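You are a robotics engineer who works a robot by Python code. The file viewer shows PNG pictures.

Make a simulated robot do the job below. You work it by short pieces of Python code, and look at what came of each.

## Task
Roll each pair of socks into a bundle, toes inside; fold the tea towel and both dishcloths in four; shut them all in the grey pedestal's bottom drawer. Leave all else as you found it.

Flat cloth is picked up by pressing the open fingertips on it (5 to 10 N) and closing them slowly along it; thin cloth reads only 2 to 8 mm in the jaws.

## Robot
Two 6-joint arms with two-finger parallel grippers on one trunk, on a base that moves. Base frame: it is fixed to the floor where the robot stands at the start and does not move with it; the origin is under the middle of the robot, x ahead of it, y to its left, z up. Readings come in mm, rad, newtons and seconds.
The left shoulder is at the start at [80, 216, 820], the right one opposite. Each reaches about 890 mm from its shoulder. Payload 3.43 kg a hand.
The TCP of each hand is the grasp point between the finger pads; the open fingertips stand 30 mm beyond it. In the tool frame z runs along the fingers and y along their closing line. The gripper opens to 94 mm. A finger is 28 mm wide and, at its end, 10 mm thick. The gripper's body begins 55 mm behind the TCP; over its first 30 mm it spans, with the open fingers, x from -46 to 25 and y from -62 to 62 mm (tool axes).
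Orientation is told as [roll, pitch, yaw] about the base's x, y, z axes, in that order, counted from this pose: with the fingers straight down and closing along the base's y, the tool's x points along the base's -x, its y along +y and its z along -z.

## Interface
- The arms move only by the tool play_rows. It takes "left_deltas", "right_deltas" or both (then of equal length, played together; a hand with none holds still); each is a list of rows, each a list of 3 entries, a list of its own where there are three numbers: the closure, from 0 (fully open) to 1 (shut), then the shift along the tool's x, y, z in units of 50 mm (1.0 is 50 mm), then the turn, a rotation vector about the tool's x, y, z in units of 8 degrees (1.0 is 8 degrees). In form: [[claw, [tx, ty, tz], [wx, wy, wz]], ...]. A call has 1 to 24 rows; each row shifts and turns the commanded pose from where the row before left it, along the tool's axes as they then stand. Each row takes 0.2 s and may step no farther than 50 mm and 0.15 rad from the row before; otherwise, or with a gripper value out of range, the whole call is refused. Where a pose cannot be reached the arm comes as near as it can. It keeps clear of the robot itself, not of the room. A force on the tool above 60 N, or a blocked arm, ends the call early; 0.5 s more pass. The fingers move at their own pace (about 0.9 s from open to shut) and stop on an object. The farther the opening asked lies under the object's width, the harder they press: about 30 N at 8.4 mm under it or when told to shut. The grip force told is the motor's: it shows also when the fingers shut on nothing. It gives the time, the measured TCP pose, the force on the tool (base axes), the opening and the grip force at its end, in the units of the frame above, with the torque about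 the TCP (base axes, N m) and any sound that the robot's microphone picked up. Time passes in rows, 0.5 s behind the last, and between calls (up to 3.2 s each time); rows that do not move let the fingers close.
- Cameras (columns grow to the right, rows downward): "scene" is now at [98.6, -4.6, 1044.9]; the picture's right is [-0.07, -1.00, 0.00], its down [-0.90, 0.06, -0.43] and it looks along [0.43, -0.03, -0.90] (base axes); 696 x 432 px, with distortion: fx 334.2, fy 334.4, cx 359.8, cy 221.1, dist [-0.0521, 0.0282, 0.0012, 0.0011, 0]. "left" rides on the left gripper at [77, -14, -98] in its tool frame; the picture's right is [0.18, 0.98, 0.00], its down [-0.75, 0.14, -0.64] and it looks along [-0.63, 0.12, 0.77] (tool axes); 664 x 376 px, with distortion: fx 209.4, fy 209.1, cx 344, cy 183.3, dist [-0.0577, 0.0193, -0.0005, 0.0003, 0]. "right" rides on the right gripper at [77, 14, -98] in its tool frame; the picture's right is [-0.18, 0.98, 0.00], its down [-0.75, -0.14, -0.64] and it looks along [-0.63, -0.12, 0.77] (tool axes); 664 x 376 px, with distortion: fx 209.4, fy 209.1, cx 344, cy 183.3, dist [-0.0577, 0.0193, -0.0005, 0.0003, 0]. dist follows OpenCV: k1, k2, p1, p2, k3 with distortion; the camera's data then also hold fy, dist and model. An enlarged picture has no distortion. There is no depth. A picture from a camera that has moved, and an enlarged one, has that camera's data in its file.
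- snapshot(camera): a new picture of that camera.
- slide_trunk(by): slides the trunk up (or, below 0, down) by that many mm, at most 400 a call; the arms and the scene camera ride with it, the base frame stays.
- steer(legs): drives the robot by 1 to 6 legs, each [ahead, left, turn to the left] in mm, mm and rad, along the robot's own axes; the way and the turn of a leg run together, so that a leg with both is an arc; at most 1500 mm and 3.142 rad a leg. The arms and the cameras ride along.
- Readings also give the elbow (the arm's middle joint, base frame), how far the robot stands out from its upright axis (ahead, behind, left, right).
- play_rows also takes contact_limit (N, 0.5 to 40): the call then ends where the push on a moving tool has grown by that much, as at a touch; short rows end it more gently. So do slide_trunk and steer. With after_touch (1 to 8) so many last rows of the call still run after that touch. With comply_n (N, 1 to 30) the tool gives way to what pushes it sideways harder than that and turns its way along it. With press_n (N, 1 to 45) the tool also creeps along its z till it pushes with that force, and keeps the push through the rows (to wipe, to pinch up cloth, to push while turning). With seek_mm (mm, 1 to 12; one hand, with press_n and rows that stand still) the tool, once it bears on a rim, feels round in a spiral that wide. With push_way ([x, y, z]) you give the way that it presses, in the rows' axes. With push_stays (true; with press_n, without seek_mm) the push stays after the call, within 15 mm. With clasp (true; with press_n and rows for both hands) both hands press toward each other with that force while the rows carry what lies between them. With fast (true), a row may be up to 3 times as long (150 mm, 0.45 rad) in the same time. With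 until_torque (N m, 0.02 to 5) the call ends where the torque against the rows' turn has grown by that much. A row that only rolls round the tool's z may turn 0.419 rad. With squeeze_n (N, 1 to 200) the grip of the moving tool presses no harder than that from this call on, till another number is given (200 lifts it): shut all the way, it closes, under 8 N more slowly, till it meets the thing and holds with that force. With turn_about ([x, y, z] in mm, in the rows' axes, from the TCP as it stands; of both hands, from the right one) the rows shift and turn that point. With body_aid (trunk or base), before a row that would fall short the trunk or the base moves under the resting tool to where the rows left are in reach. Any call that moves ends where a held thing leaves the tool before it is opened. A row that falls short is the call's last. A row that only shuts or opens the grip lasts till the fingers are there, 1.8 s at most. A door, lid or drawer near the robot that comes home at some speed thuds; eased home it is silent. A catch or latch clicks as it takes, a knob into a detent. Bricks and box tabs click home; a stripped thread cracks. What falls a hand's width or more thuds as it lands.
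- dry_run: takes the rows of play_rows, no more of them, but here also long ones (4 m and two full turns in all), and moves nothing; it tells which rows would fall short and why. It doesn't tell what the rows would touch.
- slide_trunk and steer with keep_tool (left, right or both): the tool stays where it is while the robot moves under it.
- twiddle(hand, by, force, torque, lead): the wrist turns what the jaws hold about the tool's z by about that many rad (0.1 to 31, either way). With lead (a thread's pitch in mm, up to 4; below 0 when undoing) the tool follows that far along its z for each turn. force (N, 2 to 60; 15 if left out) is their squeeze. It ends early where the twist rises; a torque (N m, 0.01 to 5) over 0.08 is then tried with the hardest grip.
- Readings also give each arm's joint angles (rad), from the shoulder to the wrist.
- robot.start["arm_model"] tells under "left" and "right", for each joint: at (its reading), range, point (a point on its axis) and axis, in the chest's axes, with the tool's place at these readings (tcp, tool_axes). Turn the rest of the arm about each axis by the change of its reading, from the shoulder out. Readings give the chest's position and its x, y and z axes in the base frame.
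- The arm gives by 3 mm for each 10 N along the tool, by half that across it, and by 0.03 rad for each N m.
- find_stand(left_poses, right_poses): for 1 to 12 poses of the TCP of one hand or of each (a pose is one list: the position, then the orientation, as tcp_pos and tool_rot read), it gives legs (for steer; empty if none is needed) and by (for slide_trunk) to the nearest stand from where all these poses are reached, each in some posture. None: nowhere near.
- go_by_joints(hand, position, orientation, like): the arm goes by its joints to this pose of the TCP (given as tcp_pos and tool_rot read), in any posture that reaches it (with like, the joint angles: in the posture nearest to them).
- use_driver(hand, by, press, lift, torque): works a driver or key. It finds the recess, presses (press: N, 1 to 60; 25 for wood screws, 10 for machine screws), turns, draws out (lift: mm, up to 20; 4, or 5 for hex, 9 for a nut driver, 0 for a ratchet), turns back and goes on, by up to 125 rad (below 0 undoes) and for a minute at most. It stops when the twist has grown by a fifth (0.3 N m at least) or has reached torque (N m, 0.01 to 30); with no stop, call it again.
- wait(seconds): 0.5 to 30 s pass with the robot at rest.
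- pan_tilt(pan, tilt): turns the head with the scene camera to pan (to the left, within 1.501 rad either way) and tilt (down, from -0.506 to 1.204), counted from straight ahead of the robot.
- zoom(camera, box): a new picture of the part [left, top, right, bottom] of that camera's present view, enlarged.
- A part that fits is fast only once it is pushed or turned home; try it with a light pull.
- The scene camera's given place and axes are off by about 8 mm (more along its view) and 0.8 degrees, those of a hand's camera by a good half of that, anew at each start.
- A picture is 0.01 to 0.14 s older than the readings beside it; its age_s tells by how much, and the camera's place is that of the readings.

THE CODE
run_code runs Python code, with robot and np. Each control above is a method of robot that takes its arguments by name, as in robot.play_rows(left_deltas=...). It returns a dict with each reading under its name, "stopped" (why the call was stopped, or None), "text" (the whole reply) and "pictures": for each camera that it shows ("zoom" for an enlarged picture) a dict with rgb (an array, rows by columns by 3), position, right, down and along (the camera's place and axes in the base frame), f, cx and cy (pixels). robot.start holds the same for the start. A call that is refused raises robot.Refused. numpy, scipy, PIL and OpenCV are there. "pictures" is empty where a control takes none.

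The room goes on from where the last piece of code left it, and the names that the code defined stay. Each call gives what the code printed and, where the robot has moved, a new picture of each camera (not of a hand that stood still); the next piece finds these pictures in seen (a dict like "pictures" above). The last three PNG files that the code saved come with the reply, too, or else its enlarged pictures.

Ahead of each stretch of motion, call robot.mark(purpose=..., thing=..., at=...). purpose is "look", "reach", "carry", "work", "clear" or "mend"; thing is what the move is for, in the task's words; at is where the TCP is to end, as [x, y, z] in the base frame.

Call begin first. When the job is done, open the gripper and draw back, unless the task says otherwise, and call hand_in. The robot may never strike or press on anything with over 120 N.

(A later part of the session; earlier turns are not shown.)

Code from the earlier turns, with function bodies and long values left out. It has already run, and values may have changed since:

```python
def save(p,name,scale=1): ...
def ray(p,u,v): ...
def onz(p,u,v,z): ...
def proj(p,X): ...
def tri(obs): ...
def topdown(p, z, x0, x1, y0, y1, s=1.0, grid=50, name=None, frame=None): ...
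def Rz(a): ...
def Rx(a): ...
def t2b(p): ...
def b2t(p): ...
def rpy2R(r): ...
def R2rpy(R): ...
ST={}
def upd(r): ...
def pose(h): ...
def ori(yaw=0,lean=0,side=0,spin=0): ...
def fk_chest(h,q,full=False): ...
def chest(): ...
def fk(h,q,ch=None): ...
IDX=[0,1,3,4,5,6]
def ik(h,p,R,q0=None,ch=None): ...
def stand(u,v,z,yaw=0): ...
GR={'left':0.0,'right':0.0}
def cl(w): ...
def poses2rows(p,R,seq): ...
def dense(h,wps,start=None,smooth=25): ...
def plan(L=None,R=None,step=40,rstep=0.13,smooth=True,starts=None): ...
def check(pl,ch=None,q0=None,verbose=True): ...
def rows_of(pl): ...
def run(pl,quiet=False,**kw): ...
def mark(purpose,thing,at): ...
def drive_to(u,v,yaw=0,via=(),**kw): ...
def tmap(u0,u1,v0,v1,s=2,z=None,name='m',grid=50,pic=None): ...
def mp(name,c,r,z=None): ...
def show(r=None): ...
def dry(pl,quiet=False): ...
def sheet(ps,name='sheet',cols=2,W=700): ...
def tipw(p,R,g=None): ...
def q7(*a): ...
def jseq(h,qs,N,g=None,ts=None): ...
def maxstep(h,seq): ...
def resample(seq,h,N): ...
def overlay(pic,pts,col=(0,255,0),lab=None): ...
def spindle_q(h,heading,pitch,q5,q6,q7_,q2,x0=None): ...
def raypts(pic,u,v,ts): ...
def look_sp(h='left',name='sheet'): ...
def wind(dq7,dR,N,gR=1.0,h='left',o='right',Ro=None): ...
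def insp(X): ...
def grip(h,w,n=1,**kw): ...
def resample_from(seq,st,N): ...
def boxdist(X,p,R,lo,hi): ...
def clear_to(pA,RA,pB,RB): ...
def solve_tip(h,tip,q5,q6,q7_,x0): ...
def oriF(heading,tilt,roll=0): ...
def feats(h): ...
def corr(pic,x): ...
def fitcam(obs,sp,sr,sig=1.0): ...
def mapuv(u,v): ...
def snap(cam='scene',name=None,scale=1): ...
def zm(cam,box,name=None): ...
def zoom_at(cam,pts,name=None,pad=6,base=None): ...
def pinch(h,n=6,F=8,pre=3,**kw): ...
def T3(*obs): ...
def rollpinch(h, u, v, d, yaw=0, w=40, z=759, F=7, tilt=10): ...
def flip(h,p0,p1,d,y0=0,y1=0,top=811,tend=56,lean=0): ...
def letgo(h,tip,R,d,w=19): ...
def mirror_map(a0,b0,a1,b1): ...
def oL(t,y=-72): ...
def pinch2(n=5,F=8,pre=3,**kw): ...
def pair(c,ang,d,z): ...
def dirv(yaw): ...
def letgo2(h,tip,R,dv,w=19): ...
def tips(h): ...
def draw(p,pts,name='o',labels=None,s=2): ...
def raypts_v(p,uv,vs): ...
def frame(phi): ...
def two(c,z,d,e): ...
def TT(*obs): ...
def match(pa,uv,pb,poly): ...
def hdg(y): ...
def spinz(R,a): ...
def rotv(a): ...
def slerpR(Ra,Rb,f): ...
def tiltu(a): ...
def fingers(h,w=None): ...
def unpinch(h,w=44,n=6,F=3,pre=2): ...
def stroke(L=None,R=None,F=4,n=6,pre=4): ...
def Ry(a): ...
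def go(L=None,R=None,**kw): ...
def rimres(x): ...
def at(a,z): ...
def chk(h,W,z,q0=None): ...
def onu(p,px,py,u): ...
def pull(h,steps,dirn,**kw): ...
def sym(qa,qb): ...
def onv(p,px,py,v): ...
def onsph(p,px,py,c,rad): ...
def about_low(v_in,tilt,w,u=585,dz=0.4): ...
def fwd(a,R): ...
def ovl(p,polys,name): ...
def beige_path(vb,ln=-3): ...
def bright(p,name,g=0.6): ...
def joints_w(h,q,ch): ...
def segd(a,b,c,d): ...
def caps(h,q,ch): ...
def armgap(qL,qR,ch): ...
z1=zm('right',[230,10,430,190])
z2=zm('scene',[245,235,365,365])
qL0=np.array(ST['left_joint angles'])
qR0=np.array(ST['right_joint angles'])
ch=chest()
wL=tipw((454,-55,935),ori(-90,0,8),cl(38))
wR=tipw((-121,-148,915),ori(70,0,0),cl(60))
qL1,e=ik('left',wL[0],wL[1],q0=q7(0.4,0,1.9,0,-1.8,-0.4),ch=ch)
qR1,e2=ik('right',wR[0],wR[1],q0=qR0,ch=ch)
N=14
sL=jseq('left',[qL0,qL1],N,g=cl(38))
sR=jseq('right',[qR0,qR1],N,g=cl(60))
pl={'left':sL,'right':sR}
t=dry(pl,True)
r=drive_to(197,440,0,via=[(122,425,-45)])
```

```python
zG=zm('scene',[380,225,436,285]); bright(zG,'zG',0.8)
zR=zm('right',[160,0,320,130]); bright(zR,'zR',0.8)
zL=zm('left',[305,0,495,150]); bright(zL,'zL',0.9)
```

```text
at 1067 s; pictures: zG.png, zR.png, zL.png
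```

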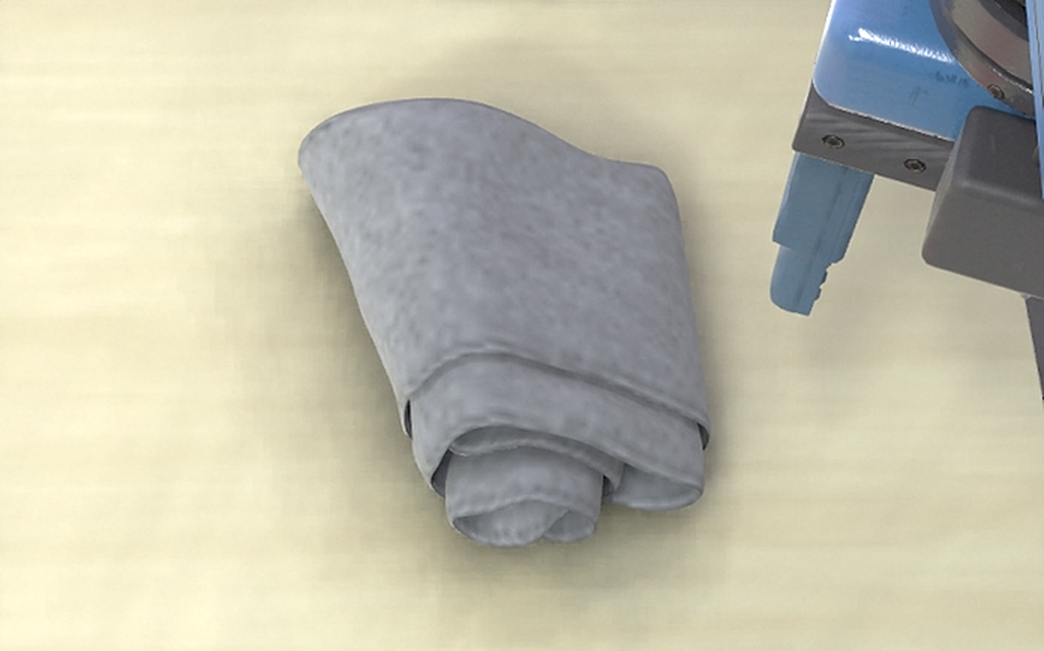

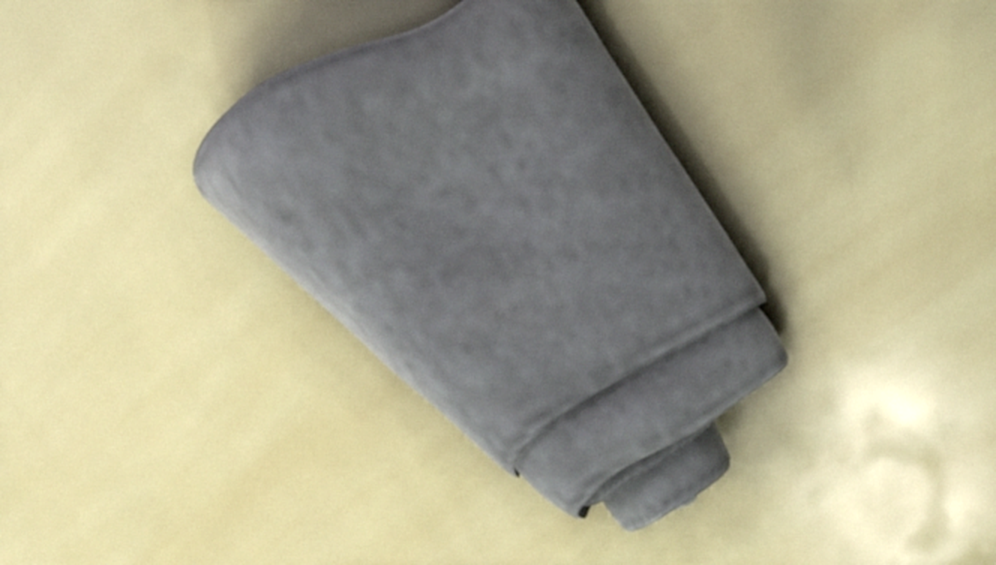

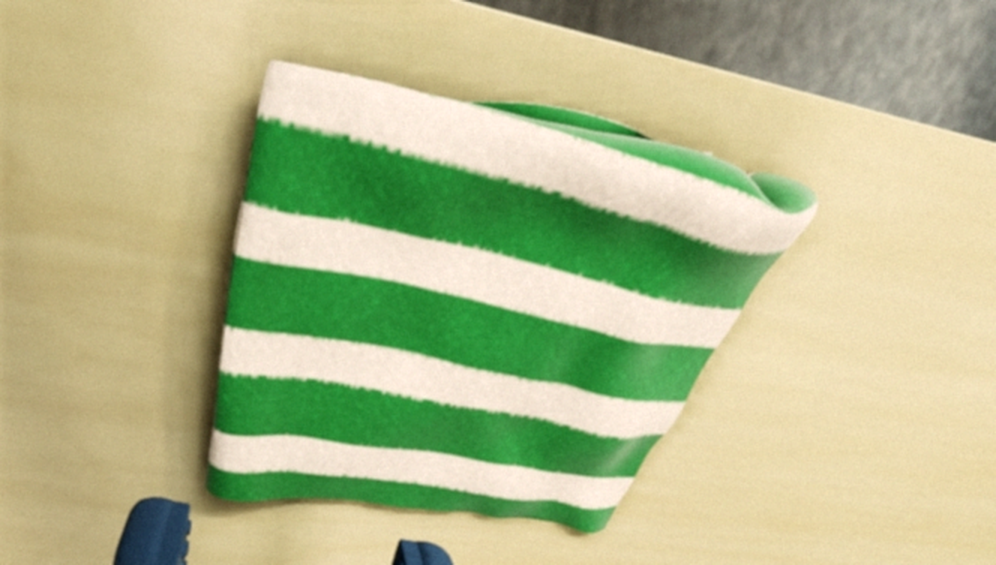

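```python
for nm,(px,py),z in [('F far',(298,160),772),('F1',(335,240),772),('F2',(365,330),772),('F near outer',(402,420),770),('F near 2nd',(425,480),770),('R far',(668,178),765),('R1',(688,270),765),('R2',(700,350),765),('R near outer',(711,435),765),('R near 2nd',(702,495),765),('core',(510,545),765)]:
    print(nm,b2t(onz(zG,px/1.5,py/1.5,z)).round(0))
print('rear outer corner',TT((zG,709/1.5,420/1.5),(zR,765/1.5,297/1.5)))
print('rear 2nd corner',TT((zG,702/1.5,487/1.5),(zR,787/1.5,357/1.5)))
print('top of outer edge',TT((zG,480/1.5,345/1.5),(zR,545/1.5,415/1.5)))
for nm,(px,py),z in [('spine near',(273,62),756),('spine q',(243,205),756),('spine mid',(228,290),756),('spine far',(208,495),756),('far free',(603,532),756),('near free',(817,203),775)]:
    print(nm,b2t(onz(zL,px/1.5,py/1.5,z)).round(0))
zT=zm('scene',[215,278,255,342]); bright(zT,'zT',0.9)
```

```text
F far [813. 360. 772.]
F1 [786. 351. 772.]
F2 [757. 344. 772.]
F near outer [730. 336. 770.]
F near 2nd [712. 331. 770.]
R far [808. 252. 765.]
R1 [778. 250. 765.]
R2 [752. 250. 765.]
R near outer [726. 250. 765.]
R near 2nd [708. 255. 765.]
core [694. 309. 765.]
rear outer corner (array([726.148, 249.219, 769.765]), 2.4)
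rear 2nd corner (array([709.192, 253.743, 765.063]), 1.0)
top of outer edge (array([737.777, 313.781, 793.7  ]), 3.0)
spine near [525. 804. 756.]
spine q [565. 800. 756.]
spine mid [592. 798. 756.]
spine far [674. 799. 756.]
far free [674. 994. 756.]
near free [531. 999. 775.]
at 1067 s; pictures: zT.png
```

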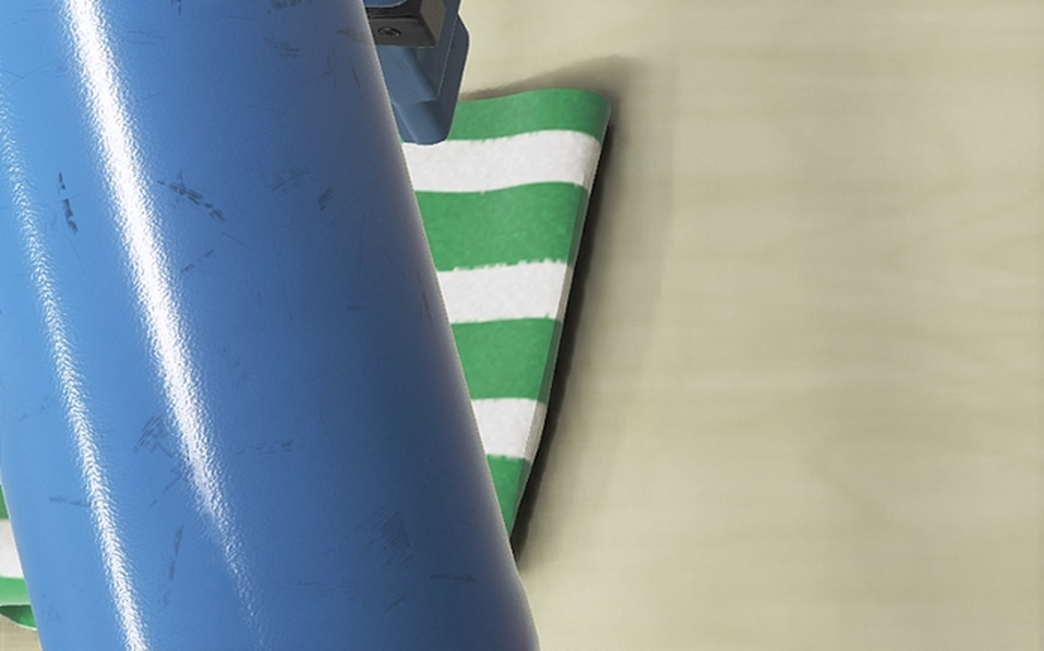

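```python
mark('reach','tea towel and grey socks',(598,818,800))
L=[tipw((598,808,860),ori(0,0,7),cl(46)),tipw((598,820,790),ori(0,0,6),cl(50))]
Rw=[tipw((725,275,865),ori(172,0,0),cl(85)),tipw((741,295,812),ori(178,0,0),cl(94))]
pl=plan(L,Rw,25,0.14,True); check(pl)
r=go(L,Rw,step=22)
zR=zm('right',[200,0,460,220]); bright(zR,'zR',0.9)
zL=zm('left',[270,20,450,200]); bright(zL,'zL',0.9)
zG=zm('scene',[375,215,445,290]); bright(zG,'zG',0.8)
```

```text
left 7 rows; max err 0.0 at 6 min [ 0.35 -0.03  1.54 -0.13 -1.88 -0.41] max [ 0.43 -0.01  1.95 -0.1  -1.49 -0.39] end [ 0.43 -0.01  1.54 -0.1  -1.49 -0.41]
right 7 rows; max err 0.0 at 6 min [-0.17  0.2   1.14 -0.   -1.84 -2.95] max [-0.04  0.36  1.64  0.   -1.49 -2.81] end [-0.17  0.36  1.14 -0.   -1.49 -2.95]
left p [597.9 817.6 819.9] z [ 0.    0.1  -0.99] y [0.   0.99 0.1 ] F [1.2 1.2 2.2] w 50.2 g 0.1 q [ 0.43 -0.01  1.54 -0.09 -1.49 -0.42]
right p [741.6 295.9 841.9] z [-0. -0. -1.] y [-0.04 -1.    0.  ] F [-1.8 -0.5 -2.9] w 93.6 g 0.1 q [-0.17  0.35  1.14 -0.   -1.5  -2.95]
t 1069.0 chest [ 195.  440. 1435.] hd -0.007
at 1069 s; pictures: scene, right, left, zR.png, zL.png, zG.png
```

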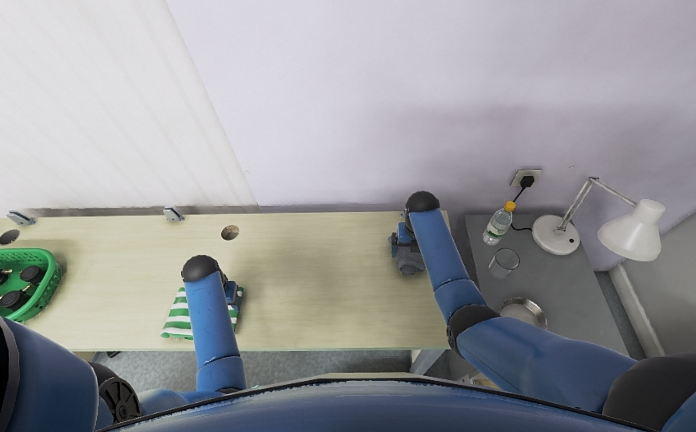

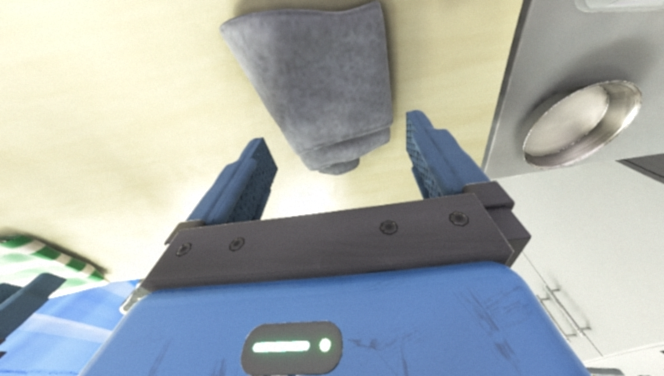

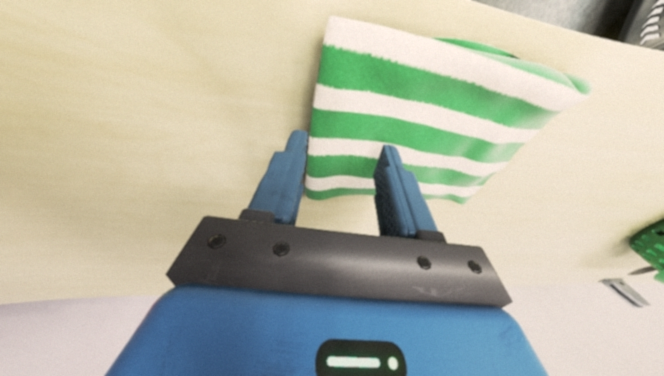

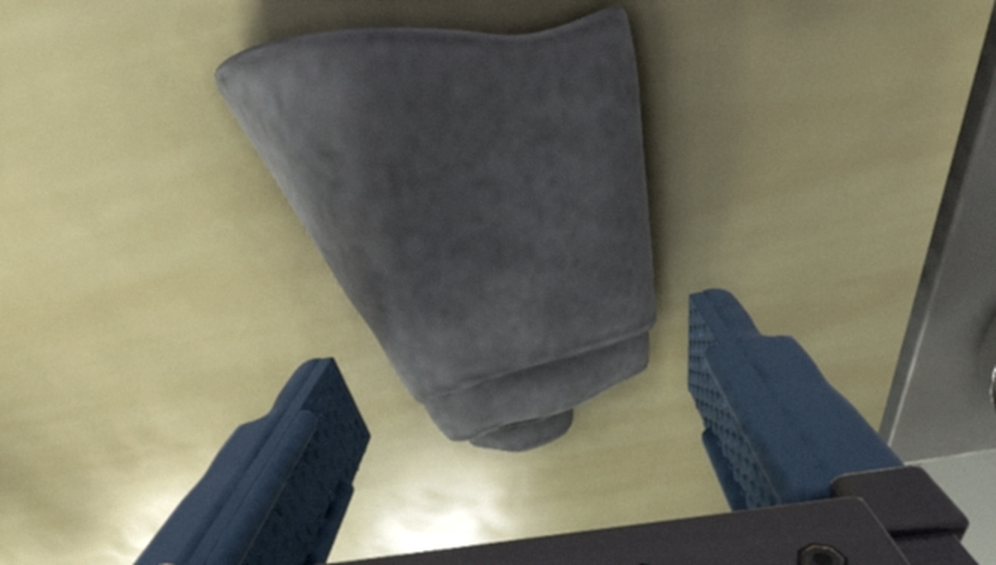

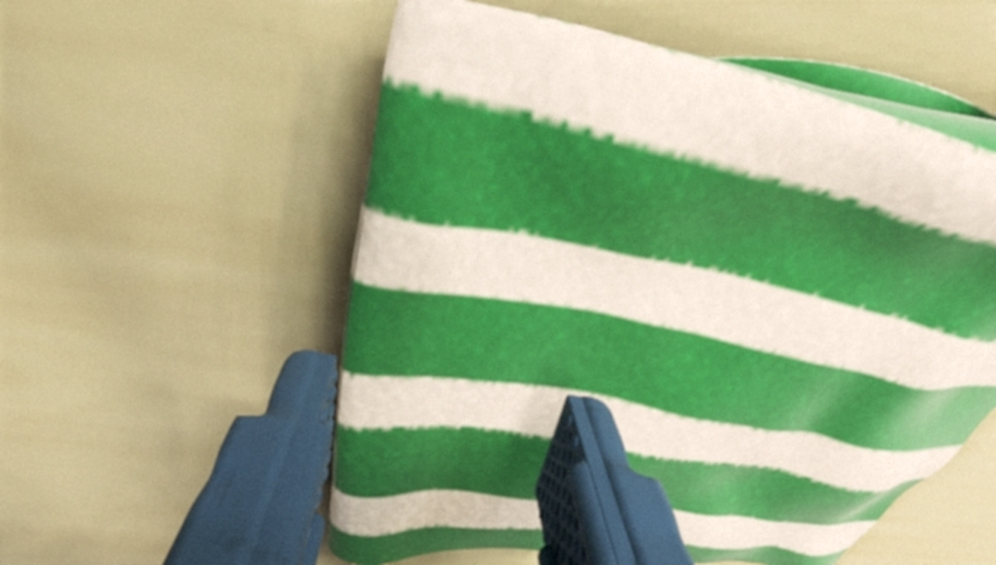

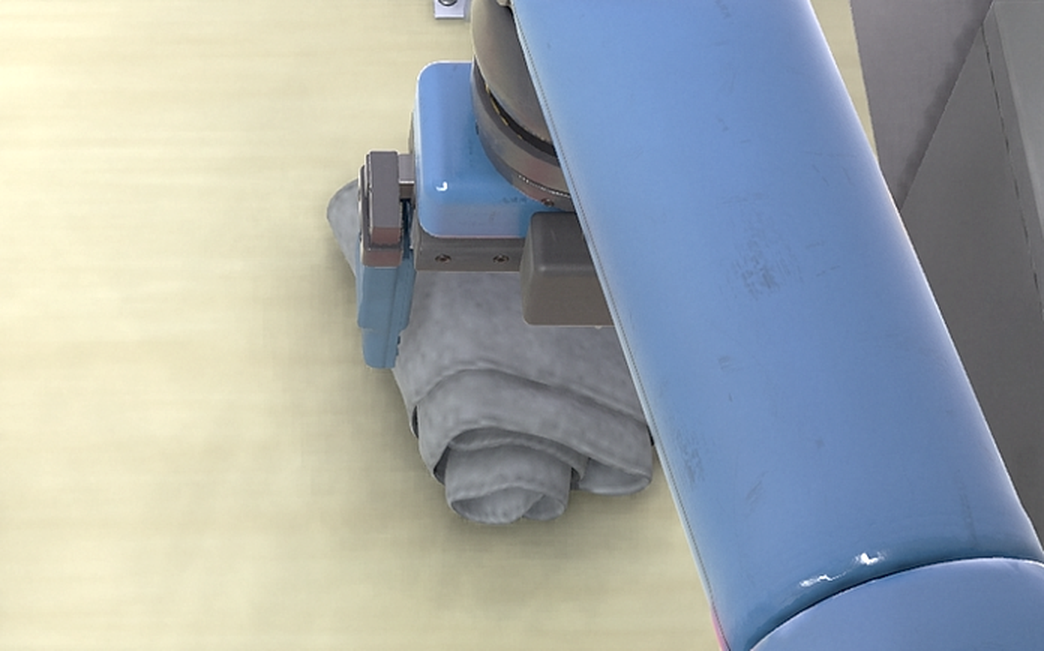

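```python
for nm,(px,py),zs in [('R near',(655,322),(765,770)),('R mid',(652,230),(762,770)),('R far',(640,110),(762,770)),('F near',(420,400),(770,780)),('F mid',(372,335),(770,780)),('F2',(325,255),(770,780))]:
    print(nm,[b2t(onz(zR,px/1.5,py/1.5,z)).round(0).tolist() for z in zs])
for nm,(px,py),zs in [('sp1',(350,285),(755,762)),('sp2',(340,372),(755,762)),('sp3',(334,430),(755,762)),('far',(330,550),(755,762)),('near',(400,5),(755,762))]:
    print(nm,[b2t(onz(zL,px/1.5,py/1.5,z)).round(0).tolist() for z in zs])
print(fingers('left')); print(fingers('right'))
```

```text
R near [[724.0, 251.0, 765.0], [726.0, 251.0, 770.0]]
R mid [[754.0, 249.0, 762.0], [756.0, 250.0, 770.0]]
R far [[786.0, 249.0, 762.0], [787.0, 251.0, 770.0]]
F near [[715.0, 341.0, 770.0], [721.0, 337.0, 780.0]]
F mid [[744.0, 348.0, 770.0], [748.0, 343.0, 780.0]]
F2 [[772.0, 351.0, 770.0], [774.0, 346.0, 780.0]]
sp1 [[583.0, 798.0, 755.0], [580.0, 798.0, 762.0]]
sp2 [[607.0, 797.0, 755.0], [603.0, 797.0, 762.0]]
sp3 [[626.0, 797.0, 755.0], [621.0, 796.0, 762.0]]
far [[674.0, 798.0, 755.0], [668.0, 798.0, 762.0]]
near [[527.0, 803.0, 755.0], [527.0, 802.0, 762.0]]
{1: [array([612., 846., 793.]), array([584., 846., 793.]), array([612., 856., 794.]), array([584., 856., 794.])], -1: [array([612., 796., 788.]), array([584., 796., 787.]), array([612., 786., 786.]), array([584., 786., 786.])]}
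{1: [array([726., 250., 812.]), array([754., 249., 812.]), array([725., 240., 812.]), array([753., 239., 812.])], -1: [array([729., 343., 812.]), array([757., 342., 812.]), array([730., 353., 812.]), array([758., 352., 812.])]}
at 1069 s; pictures: none, as the robot has not moved
```

```python
L=[tipw((598,818,778),ori(0,0,6),cl(50)),tipw((598,817.5,768),ori(0,0,5),cl(50)),tipw((598,817.5,762),ori(0,0,5),cl(50)),tipw((598,817.5,755),ori(0,0,4.5),cl(50))]
Rw=[tipw((737,301,790),ori(178,0,4),cl(94)),tipw((736,301,773),ori(178,0,4),cl(94)),tipw((736,294,771),ori(178,0,3),cl(94)),tipw((736,294,753),ori(178,0,0),cl(94))]
r=go(L,Rw,step=12,smooth=False)
zR=zm('right',[170,0,480,220]); bright(zR,'zR',0.9)
zL=zm('left',[270,20,450,200]); bright(zL,'zL',0.9)
zG=zm('scene',[375,215,445,290]); bright(zG,'zG',0.8)
```

```text
left p [599.  815.  784.2] z [-0.01  0.09 -1.  ] y [-0.01  1.    0.09] F [0.3 2.3 0. ] w 50.2 g 0.1 q [ 0.43  0.02  1.4  -0.08 -1.39 -0.4 ]
right p [736.  293.9 783.1] z [ 0.01  0.   -1.  ] y [-0.03 -1.   -0.  ] F [-1.5  1.1 -1.7] w 93.6 g 0.1 q [-0.16  0.4   0.88  0.   -1.28 -2.96]
t 1070.7 chest [ 196.  440. 1435.] hd -0.007
at 1071 s; pictures: scene, right, left, zR.png, zL.png, zG.png
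```

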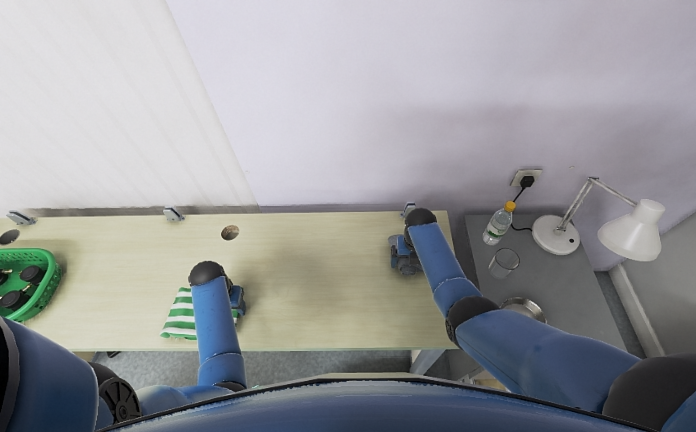

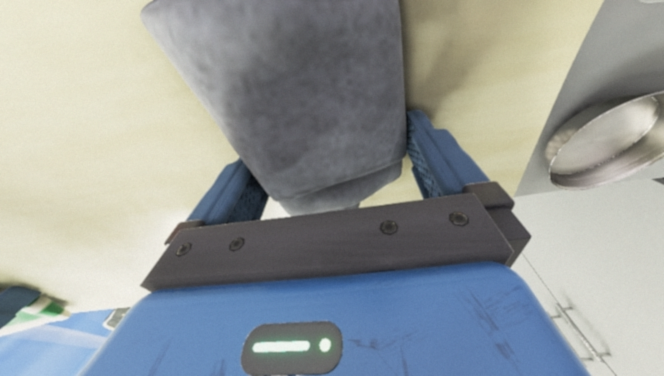

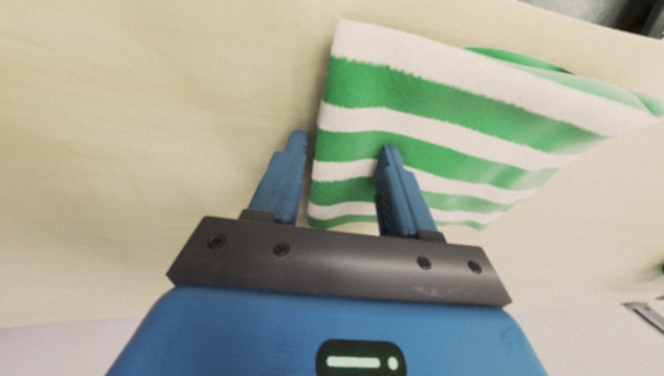

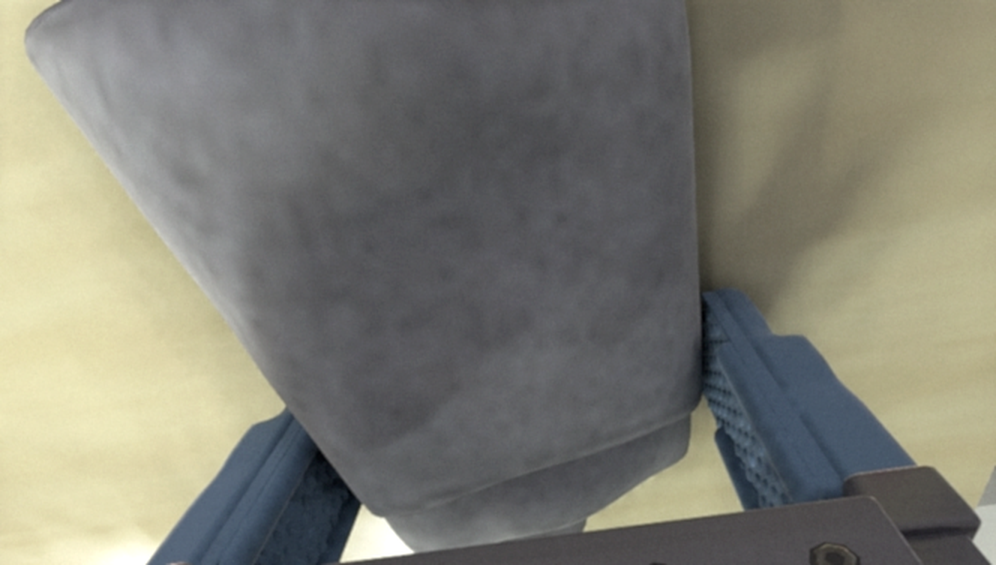

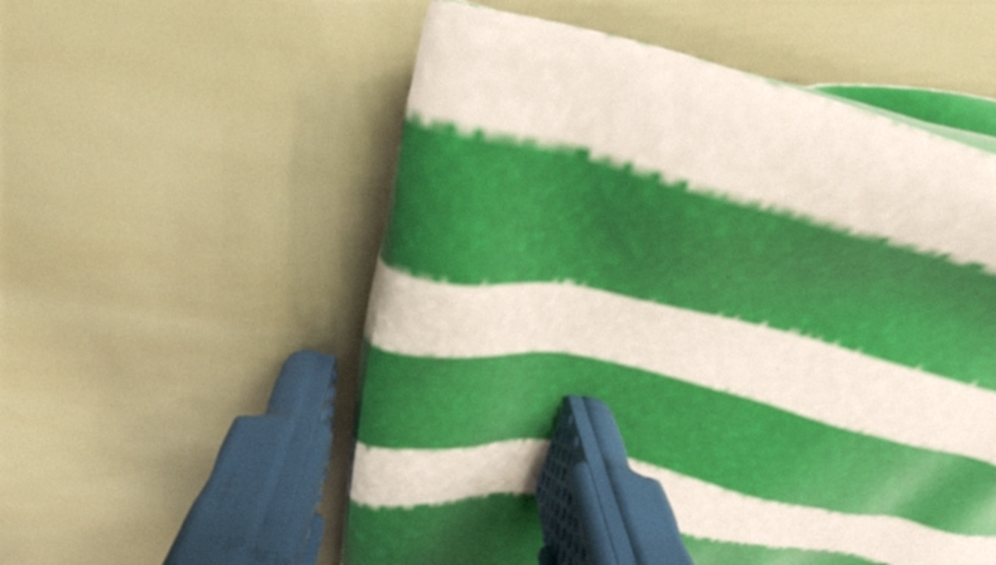

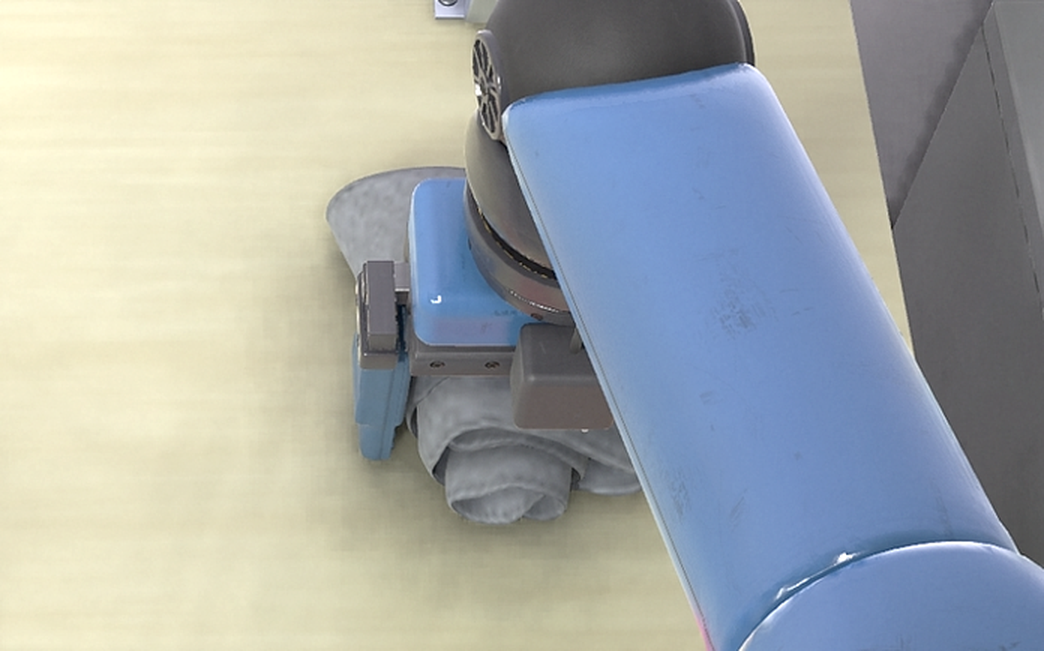

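```python
Z=[0,0,0]; n=8
gl,gr=GR['left'],GR['right']
rowsL=[[gl,Z,Z]]*4+[[float(gl+(1-gl)*(i+1)/n),Z,Z] for i in range(n)]+[[1.0,Z,Z]]
rowsR=[[gr,[4/50,-0.5/50,0],Z]]*3+[[gr,Z,Z]]+[[float(gr+(1-gr)*(i+1)/n),Z,Z] for i in range(n)]+[[1.0,Z,Z]]
r=upd(robot.play_rows(left_deltas=rowsL,right_deltas=rowsR,press_n=6)); GR['left']=GR['right']=1.0
for h in ('left','right'): print(h,tips(h).round(1),'w',ST[h+'_grip_width'],'g',ST[h+'_finger_force'],'F',b2t(ST[h+'_ft_force']).round(1))
print(r['stopped'])
zR=zm('right',[170,0,480,220]); bright(zR,'zR',0.9)
zL=zm('left',[270,20,450,200]); bright(zL,'zL',0.9)
zG=zm('scene',[375,215,445,290]); bright(zG,'zG',0.8)
```

```text
left [598.4 818.6 752.8] w 7.6 g 5.1 F [-0.9  2.8  6. ]
right [748.  295.4 750. ] w 21.9 g 29.3 F [-2.3 -0.8  7.2]
None
at 1081 s; pictures: scene, right, left, zR.png, zL.png, zG.png
```

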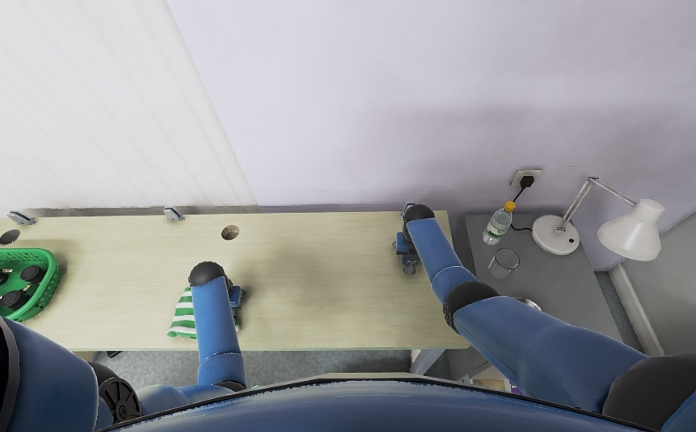

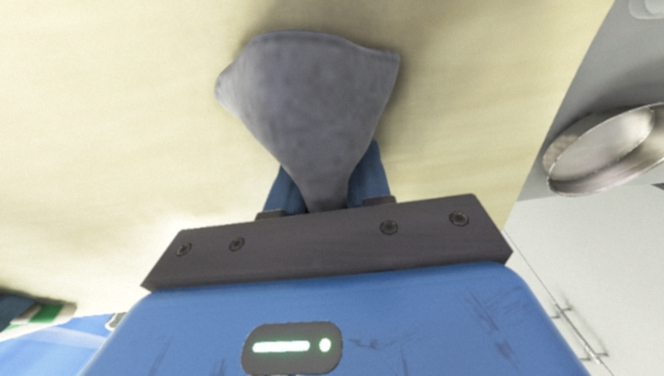

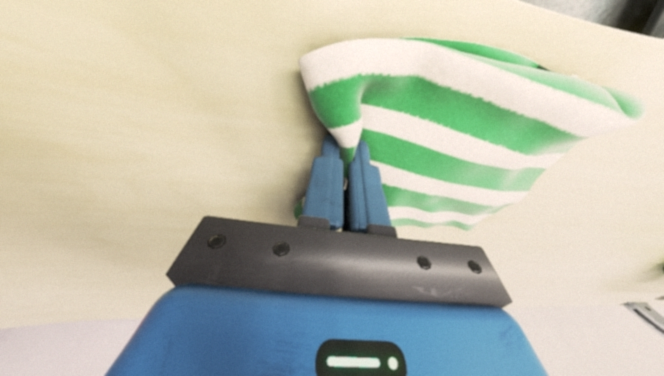

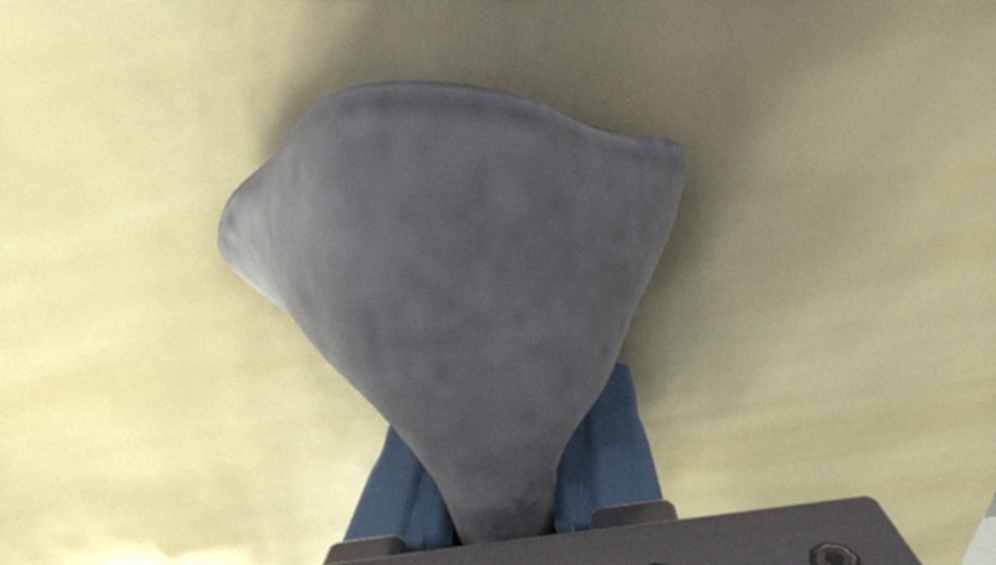

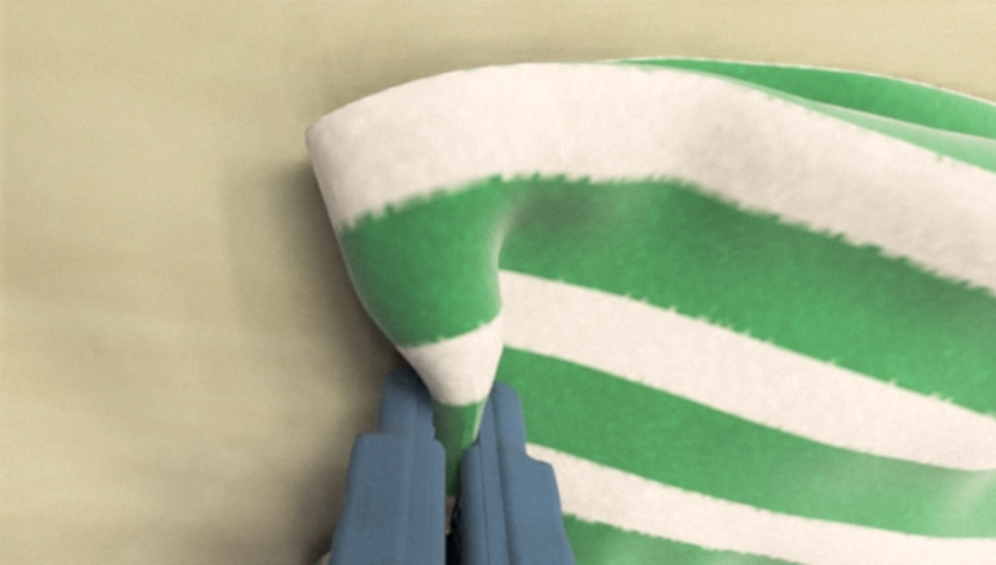

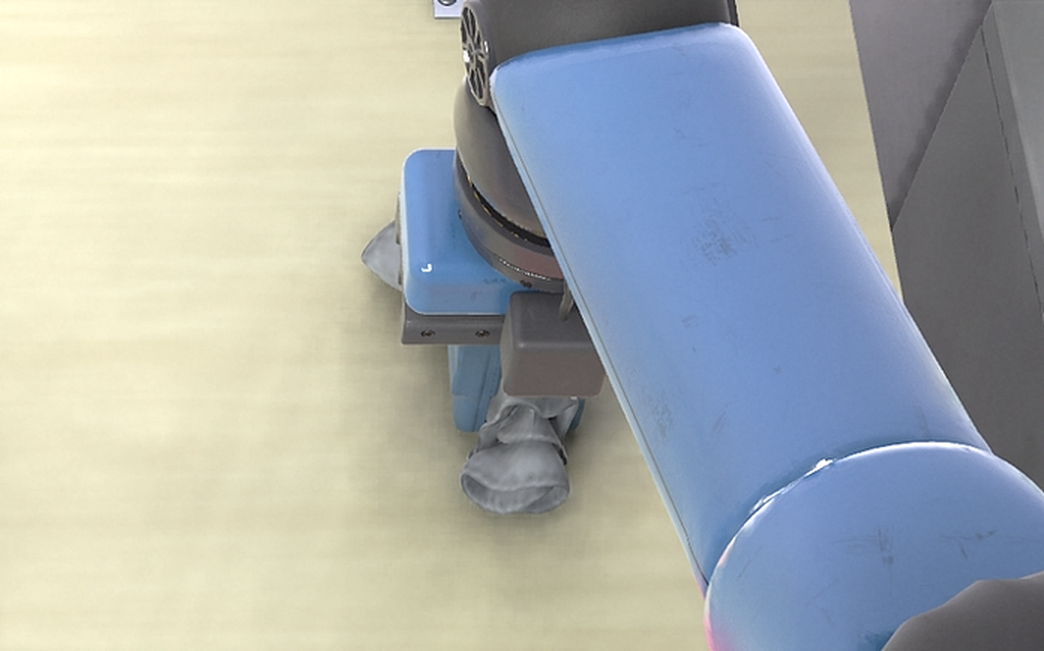

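```python
mark('carry','tea towel and grey socks',(598,905,990))
L=[tipw((598,824,795),ori(0,0,6)),tipw((598,850,860),ori(0,1,6)),tipw((598,885,915),ori(0,2,6)),tipw((598,905,955),ori(0,4,6))]
Rw=[tipw((748,295,765),ori(178,0,0)),tipw((748,295,785),ori(177,0,0)),tipw((745,293,810),ori(175,0,0)),tipw((738,288,835),ori(172,0,0))]
pl=plan(L,Rw,18,0.14,True); check(pl)
r=go(L,Rw,step=18)
zR=zm('right',[170,0,480,220]); bright(zR,'zR',0.9)
zL=zm('left',[260,0,460,220]); bright(zL,'zL',0.9)
zG=zm('scene',[375,205,455,295]); bright(zG,'zG',0.8)
```

```text
left 13 rows; max err 0.0 at 0 min [ 0.43 -0.    1.46 -0.09 -1.91 -0.66] max [ 0.65  0.12  1.91 -0.05 -1.43 -0.41] end [ 0.65  0.12  1.91 -0.05 -1.91 -0.66]
right 13 rows; max err 0.0 at 0 min [-0.16  0.33  0.8   0.   -1.58 -2.96] max [-0.15  0.45  1.24  0.   -1.25 -2.86] end [-0.15  0.33  1.24  0.   -1.58 -2.86]
left p [597.  902.9 980.6] z [ 0.06  0.1  -0.99] y [-0.   1.   0.1] F [-0.8  1.1  0.2] w 4.0 g 29.7 q [ 0.65  0.12  1.9  -0.04 -1.91 -0.66]
right p [737.4 287.4 862.3] z [-0.  0. -1.] y [-0.14 -0.99 -0.  ] F [ 1.3  2.6 -2. ] w 21.4 g 28.2 q [-0.15  0.33  1.25  0.   -1.57 -2.86]
t 1084.4 chest [ 196.  440. 1435.] hd -0.007
at 1086 s; pictures: scene, right, left, zR.png, zL.png, zG.png
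```

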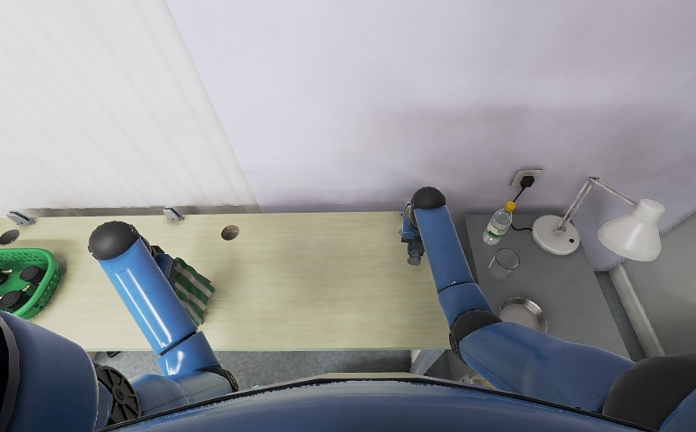

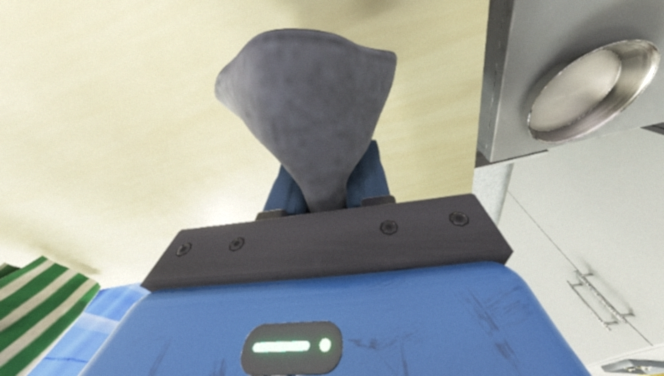

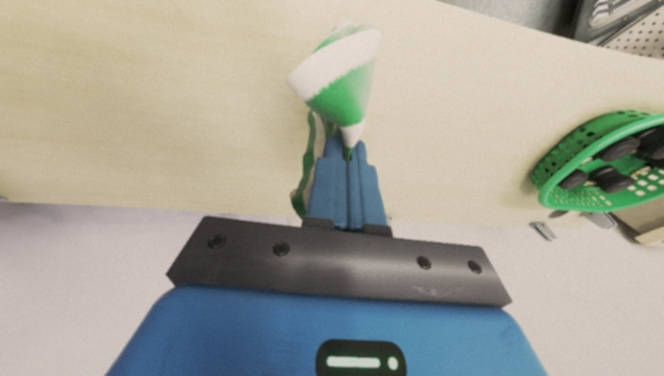

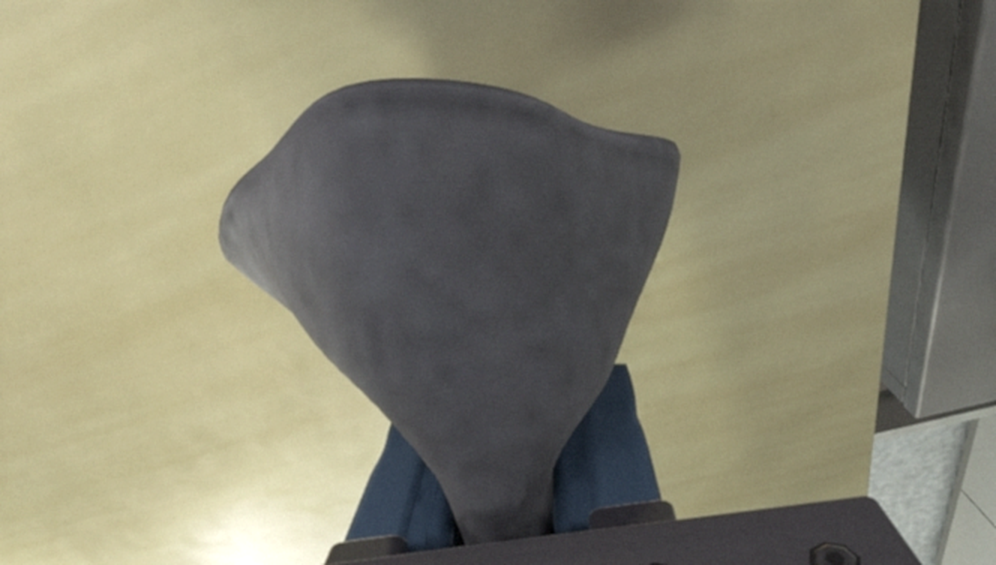

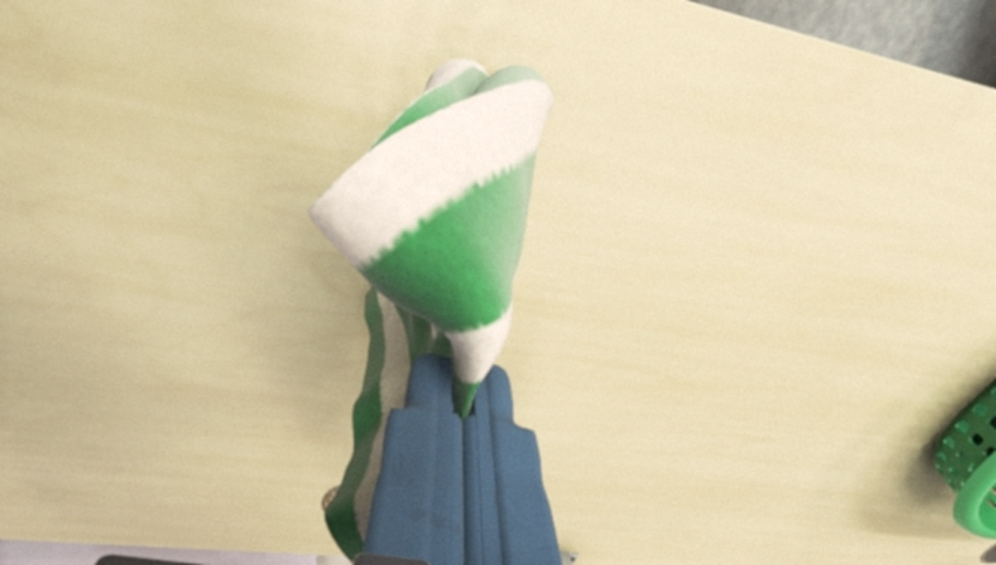

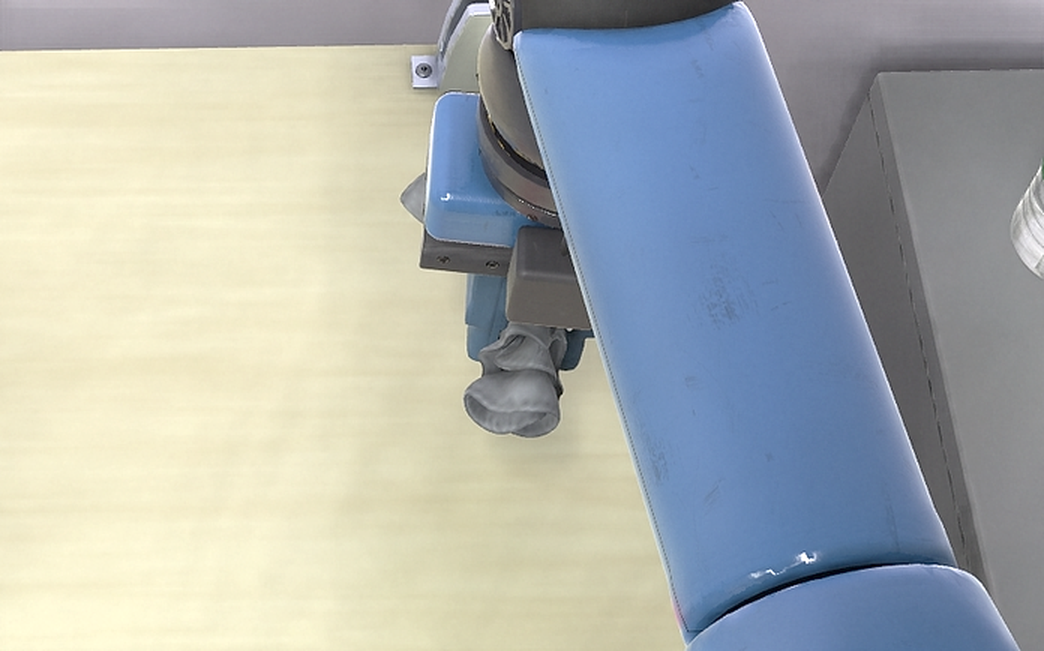

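```python
zT=zm('scene',[150,245,230,330]); bright(zT,'zT',0.7)
zR=zm('right',[0,240,130,376]); bright(zR,'zR',0.7)
print(tips('left'))
```

```text
[598.884 905.776 950.797]
at 1087 s; pictures: zT.png, zR.png
```

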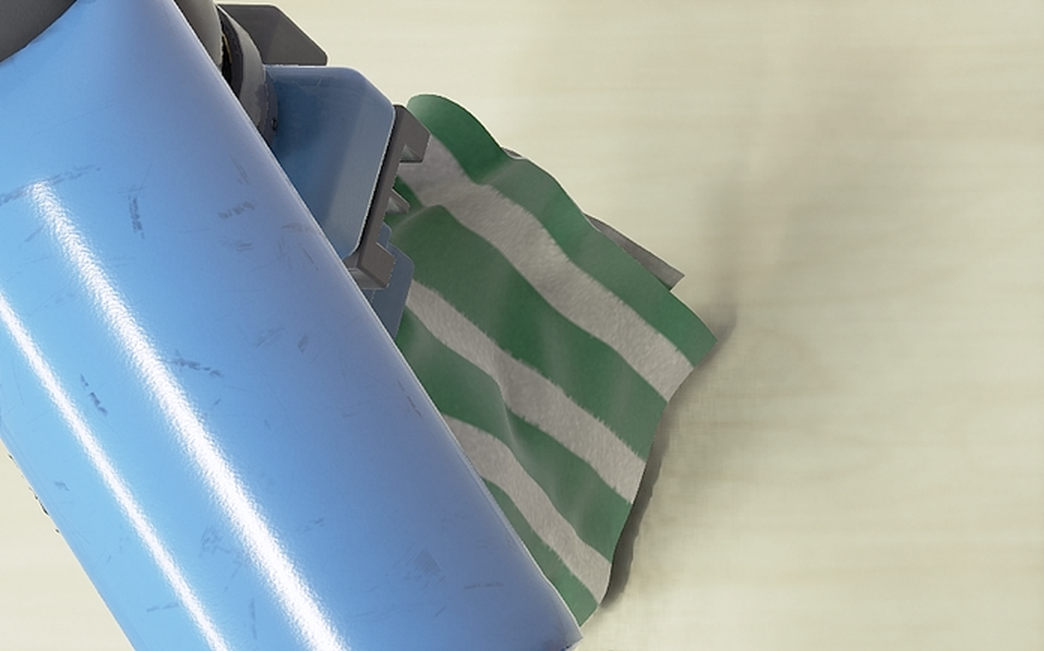

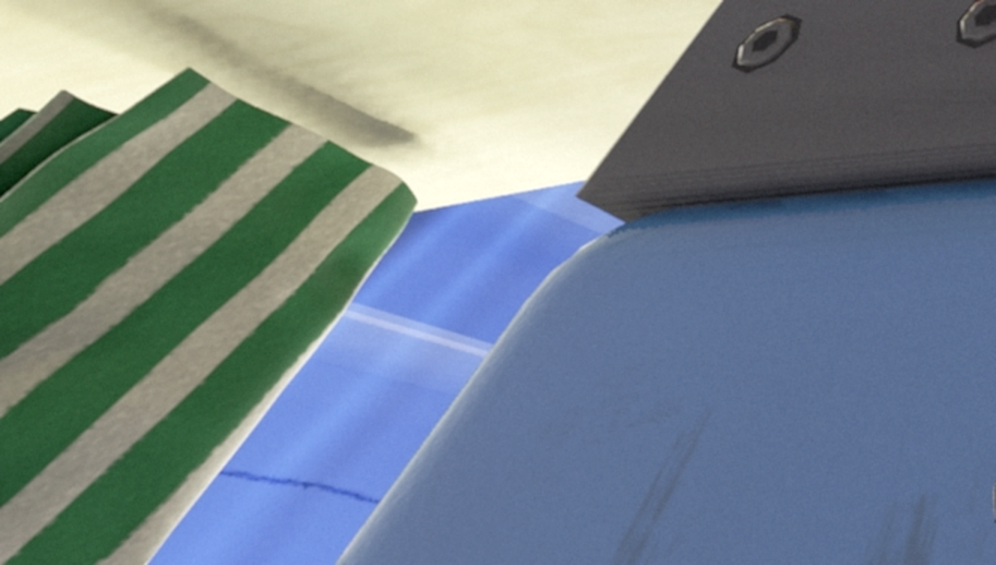

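```python
g=tips('left')
for nm,a,b in [('outer far',(718,340),(188,68)),('2nd far',(685,275),(65,90)),('stripe',(632,502),(330,140)),('near',(600,603),(403,182))]:
    P,e=TT((zT,a[0]/1.5,a[1]/1.5),(zR,b[0]/1.5,b[1]/1.5)); print(nm,P.round(0),(P-g).round(0),e)
# plan of the lay along u in the far half
def towel_path(vt,ln):
    return [tipw((372,vt,365),ori(-90,ln,35)),tipw((415,vt,295),ori(-90,ln,52)),tipw((438,vt,268),ori(-90,ln,58)),tipw((392,vt,250),ori(-90,ln,48)),tipw((345,vt,215),ori(-90,ln,36)),tipw((295,vt,165),ori(-90,ln,22)),tipw((250,vt,115),ori(-90,ln,8)),tipw((228,vt,88),ori(-90,ln,0))]
for cz in (745,770):
    ch=stand(115,345,cz,-90); q=q7(0,0,2,0,-1.8,0); print(cz)
    for w in towel_path(-243,5):
        q,e=ik('left',w[0],w[1],q0=q,ch=ch); print('  ',(w[0]+30*w[1][:,2]).round(0),q[IDX].round(2),round(e,1))
```

```text
outer far [663. 878. 763.] [  64.  -28. -188.] 1.2
2nd far [682. 887. 782.] [  83.  -18. -169.] 0.9
stripe [599. 895. 763.] [  -0.  -11. -188.] 0.5
near [560. 896. 768.] [ -39.  -10. -183.] 1.0
745
   [ 372. -243.  365.] [-0.19  0.48  1.59 -0.68 -1.99 -0.15] 0.0
   [ 415. -243.  295.] [-0.2   0.41  1.31 -0.92 -1.74  0.  ] 0.0
   [ 438. -243.  268.] [-0.18  0.41  1.17 -1.01 -1.64  0.09] 0.0
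   [ 392. -243.  250.] [-0.23  0.42  1.2  -0.84 -1.68  0.12] 0.0
   [ 345. -243.  215.] [-0.25  0.43  1.17 -0.63 -1.66  0.18] 0.0
   [ 295. -243.  165.] [-0.25  0.44  1.09 -0.39 -1.54  0.25] 0.0
   [ 250. -243.  115.] [-0.23  0.46  0.94 -0.16 -1.35  0.25] 0.0
   [ 228. -243.   88.] [-0.21  0.49  0.82 -0.02 -1.22  0.21] 0.0
770
   [ 372. -243.  365.] [-0.19  0.45  1.54 -0.67 -1.93 -0.1 ] 0.0
   [ 415. -243.  295.] [-0.2   0.41  1.24 -0.91 -1.69  0.07] 0.0
   [ 438. -243.  268.] [-0.18  0.42  1.07 -1.01 -1.6   0.17] 0.0
   [ 392. -243.  250.] [-0.23  0.43  1.1  -0.84 -1.63  0.18] 0.0
   [ 345. -243.  215.] [-0.25  0.44  1.08 -0.63 -1.59  0.23] 0.0
   [ 295. -243.  165.] [-0.25  0.46  0.98 -0.4  -1.45  0.28] 0.0
   [ 250. -243.  115.] [-0.23  0.5   0.8  -0.16 -1.24  0.27] 0.0
   [ 228. -243.   88.] [-0.21  0.55  0.62 -0.02 -1.08  0.22] 0.0
at 1087 s; pictures: none, as the robot has not moved
```

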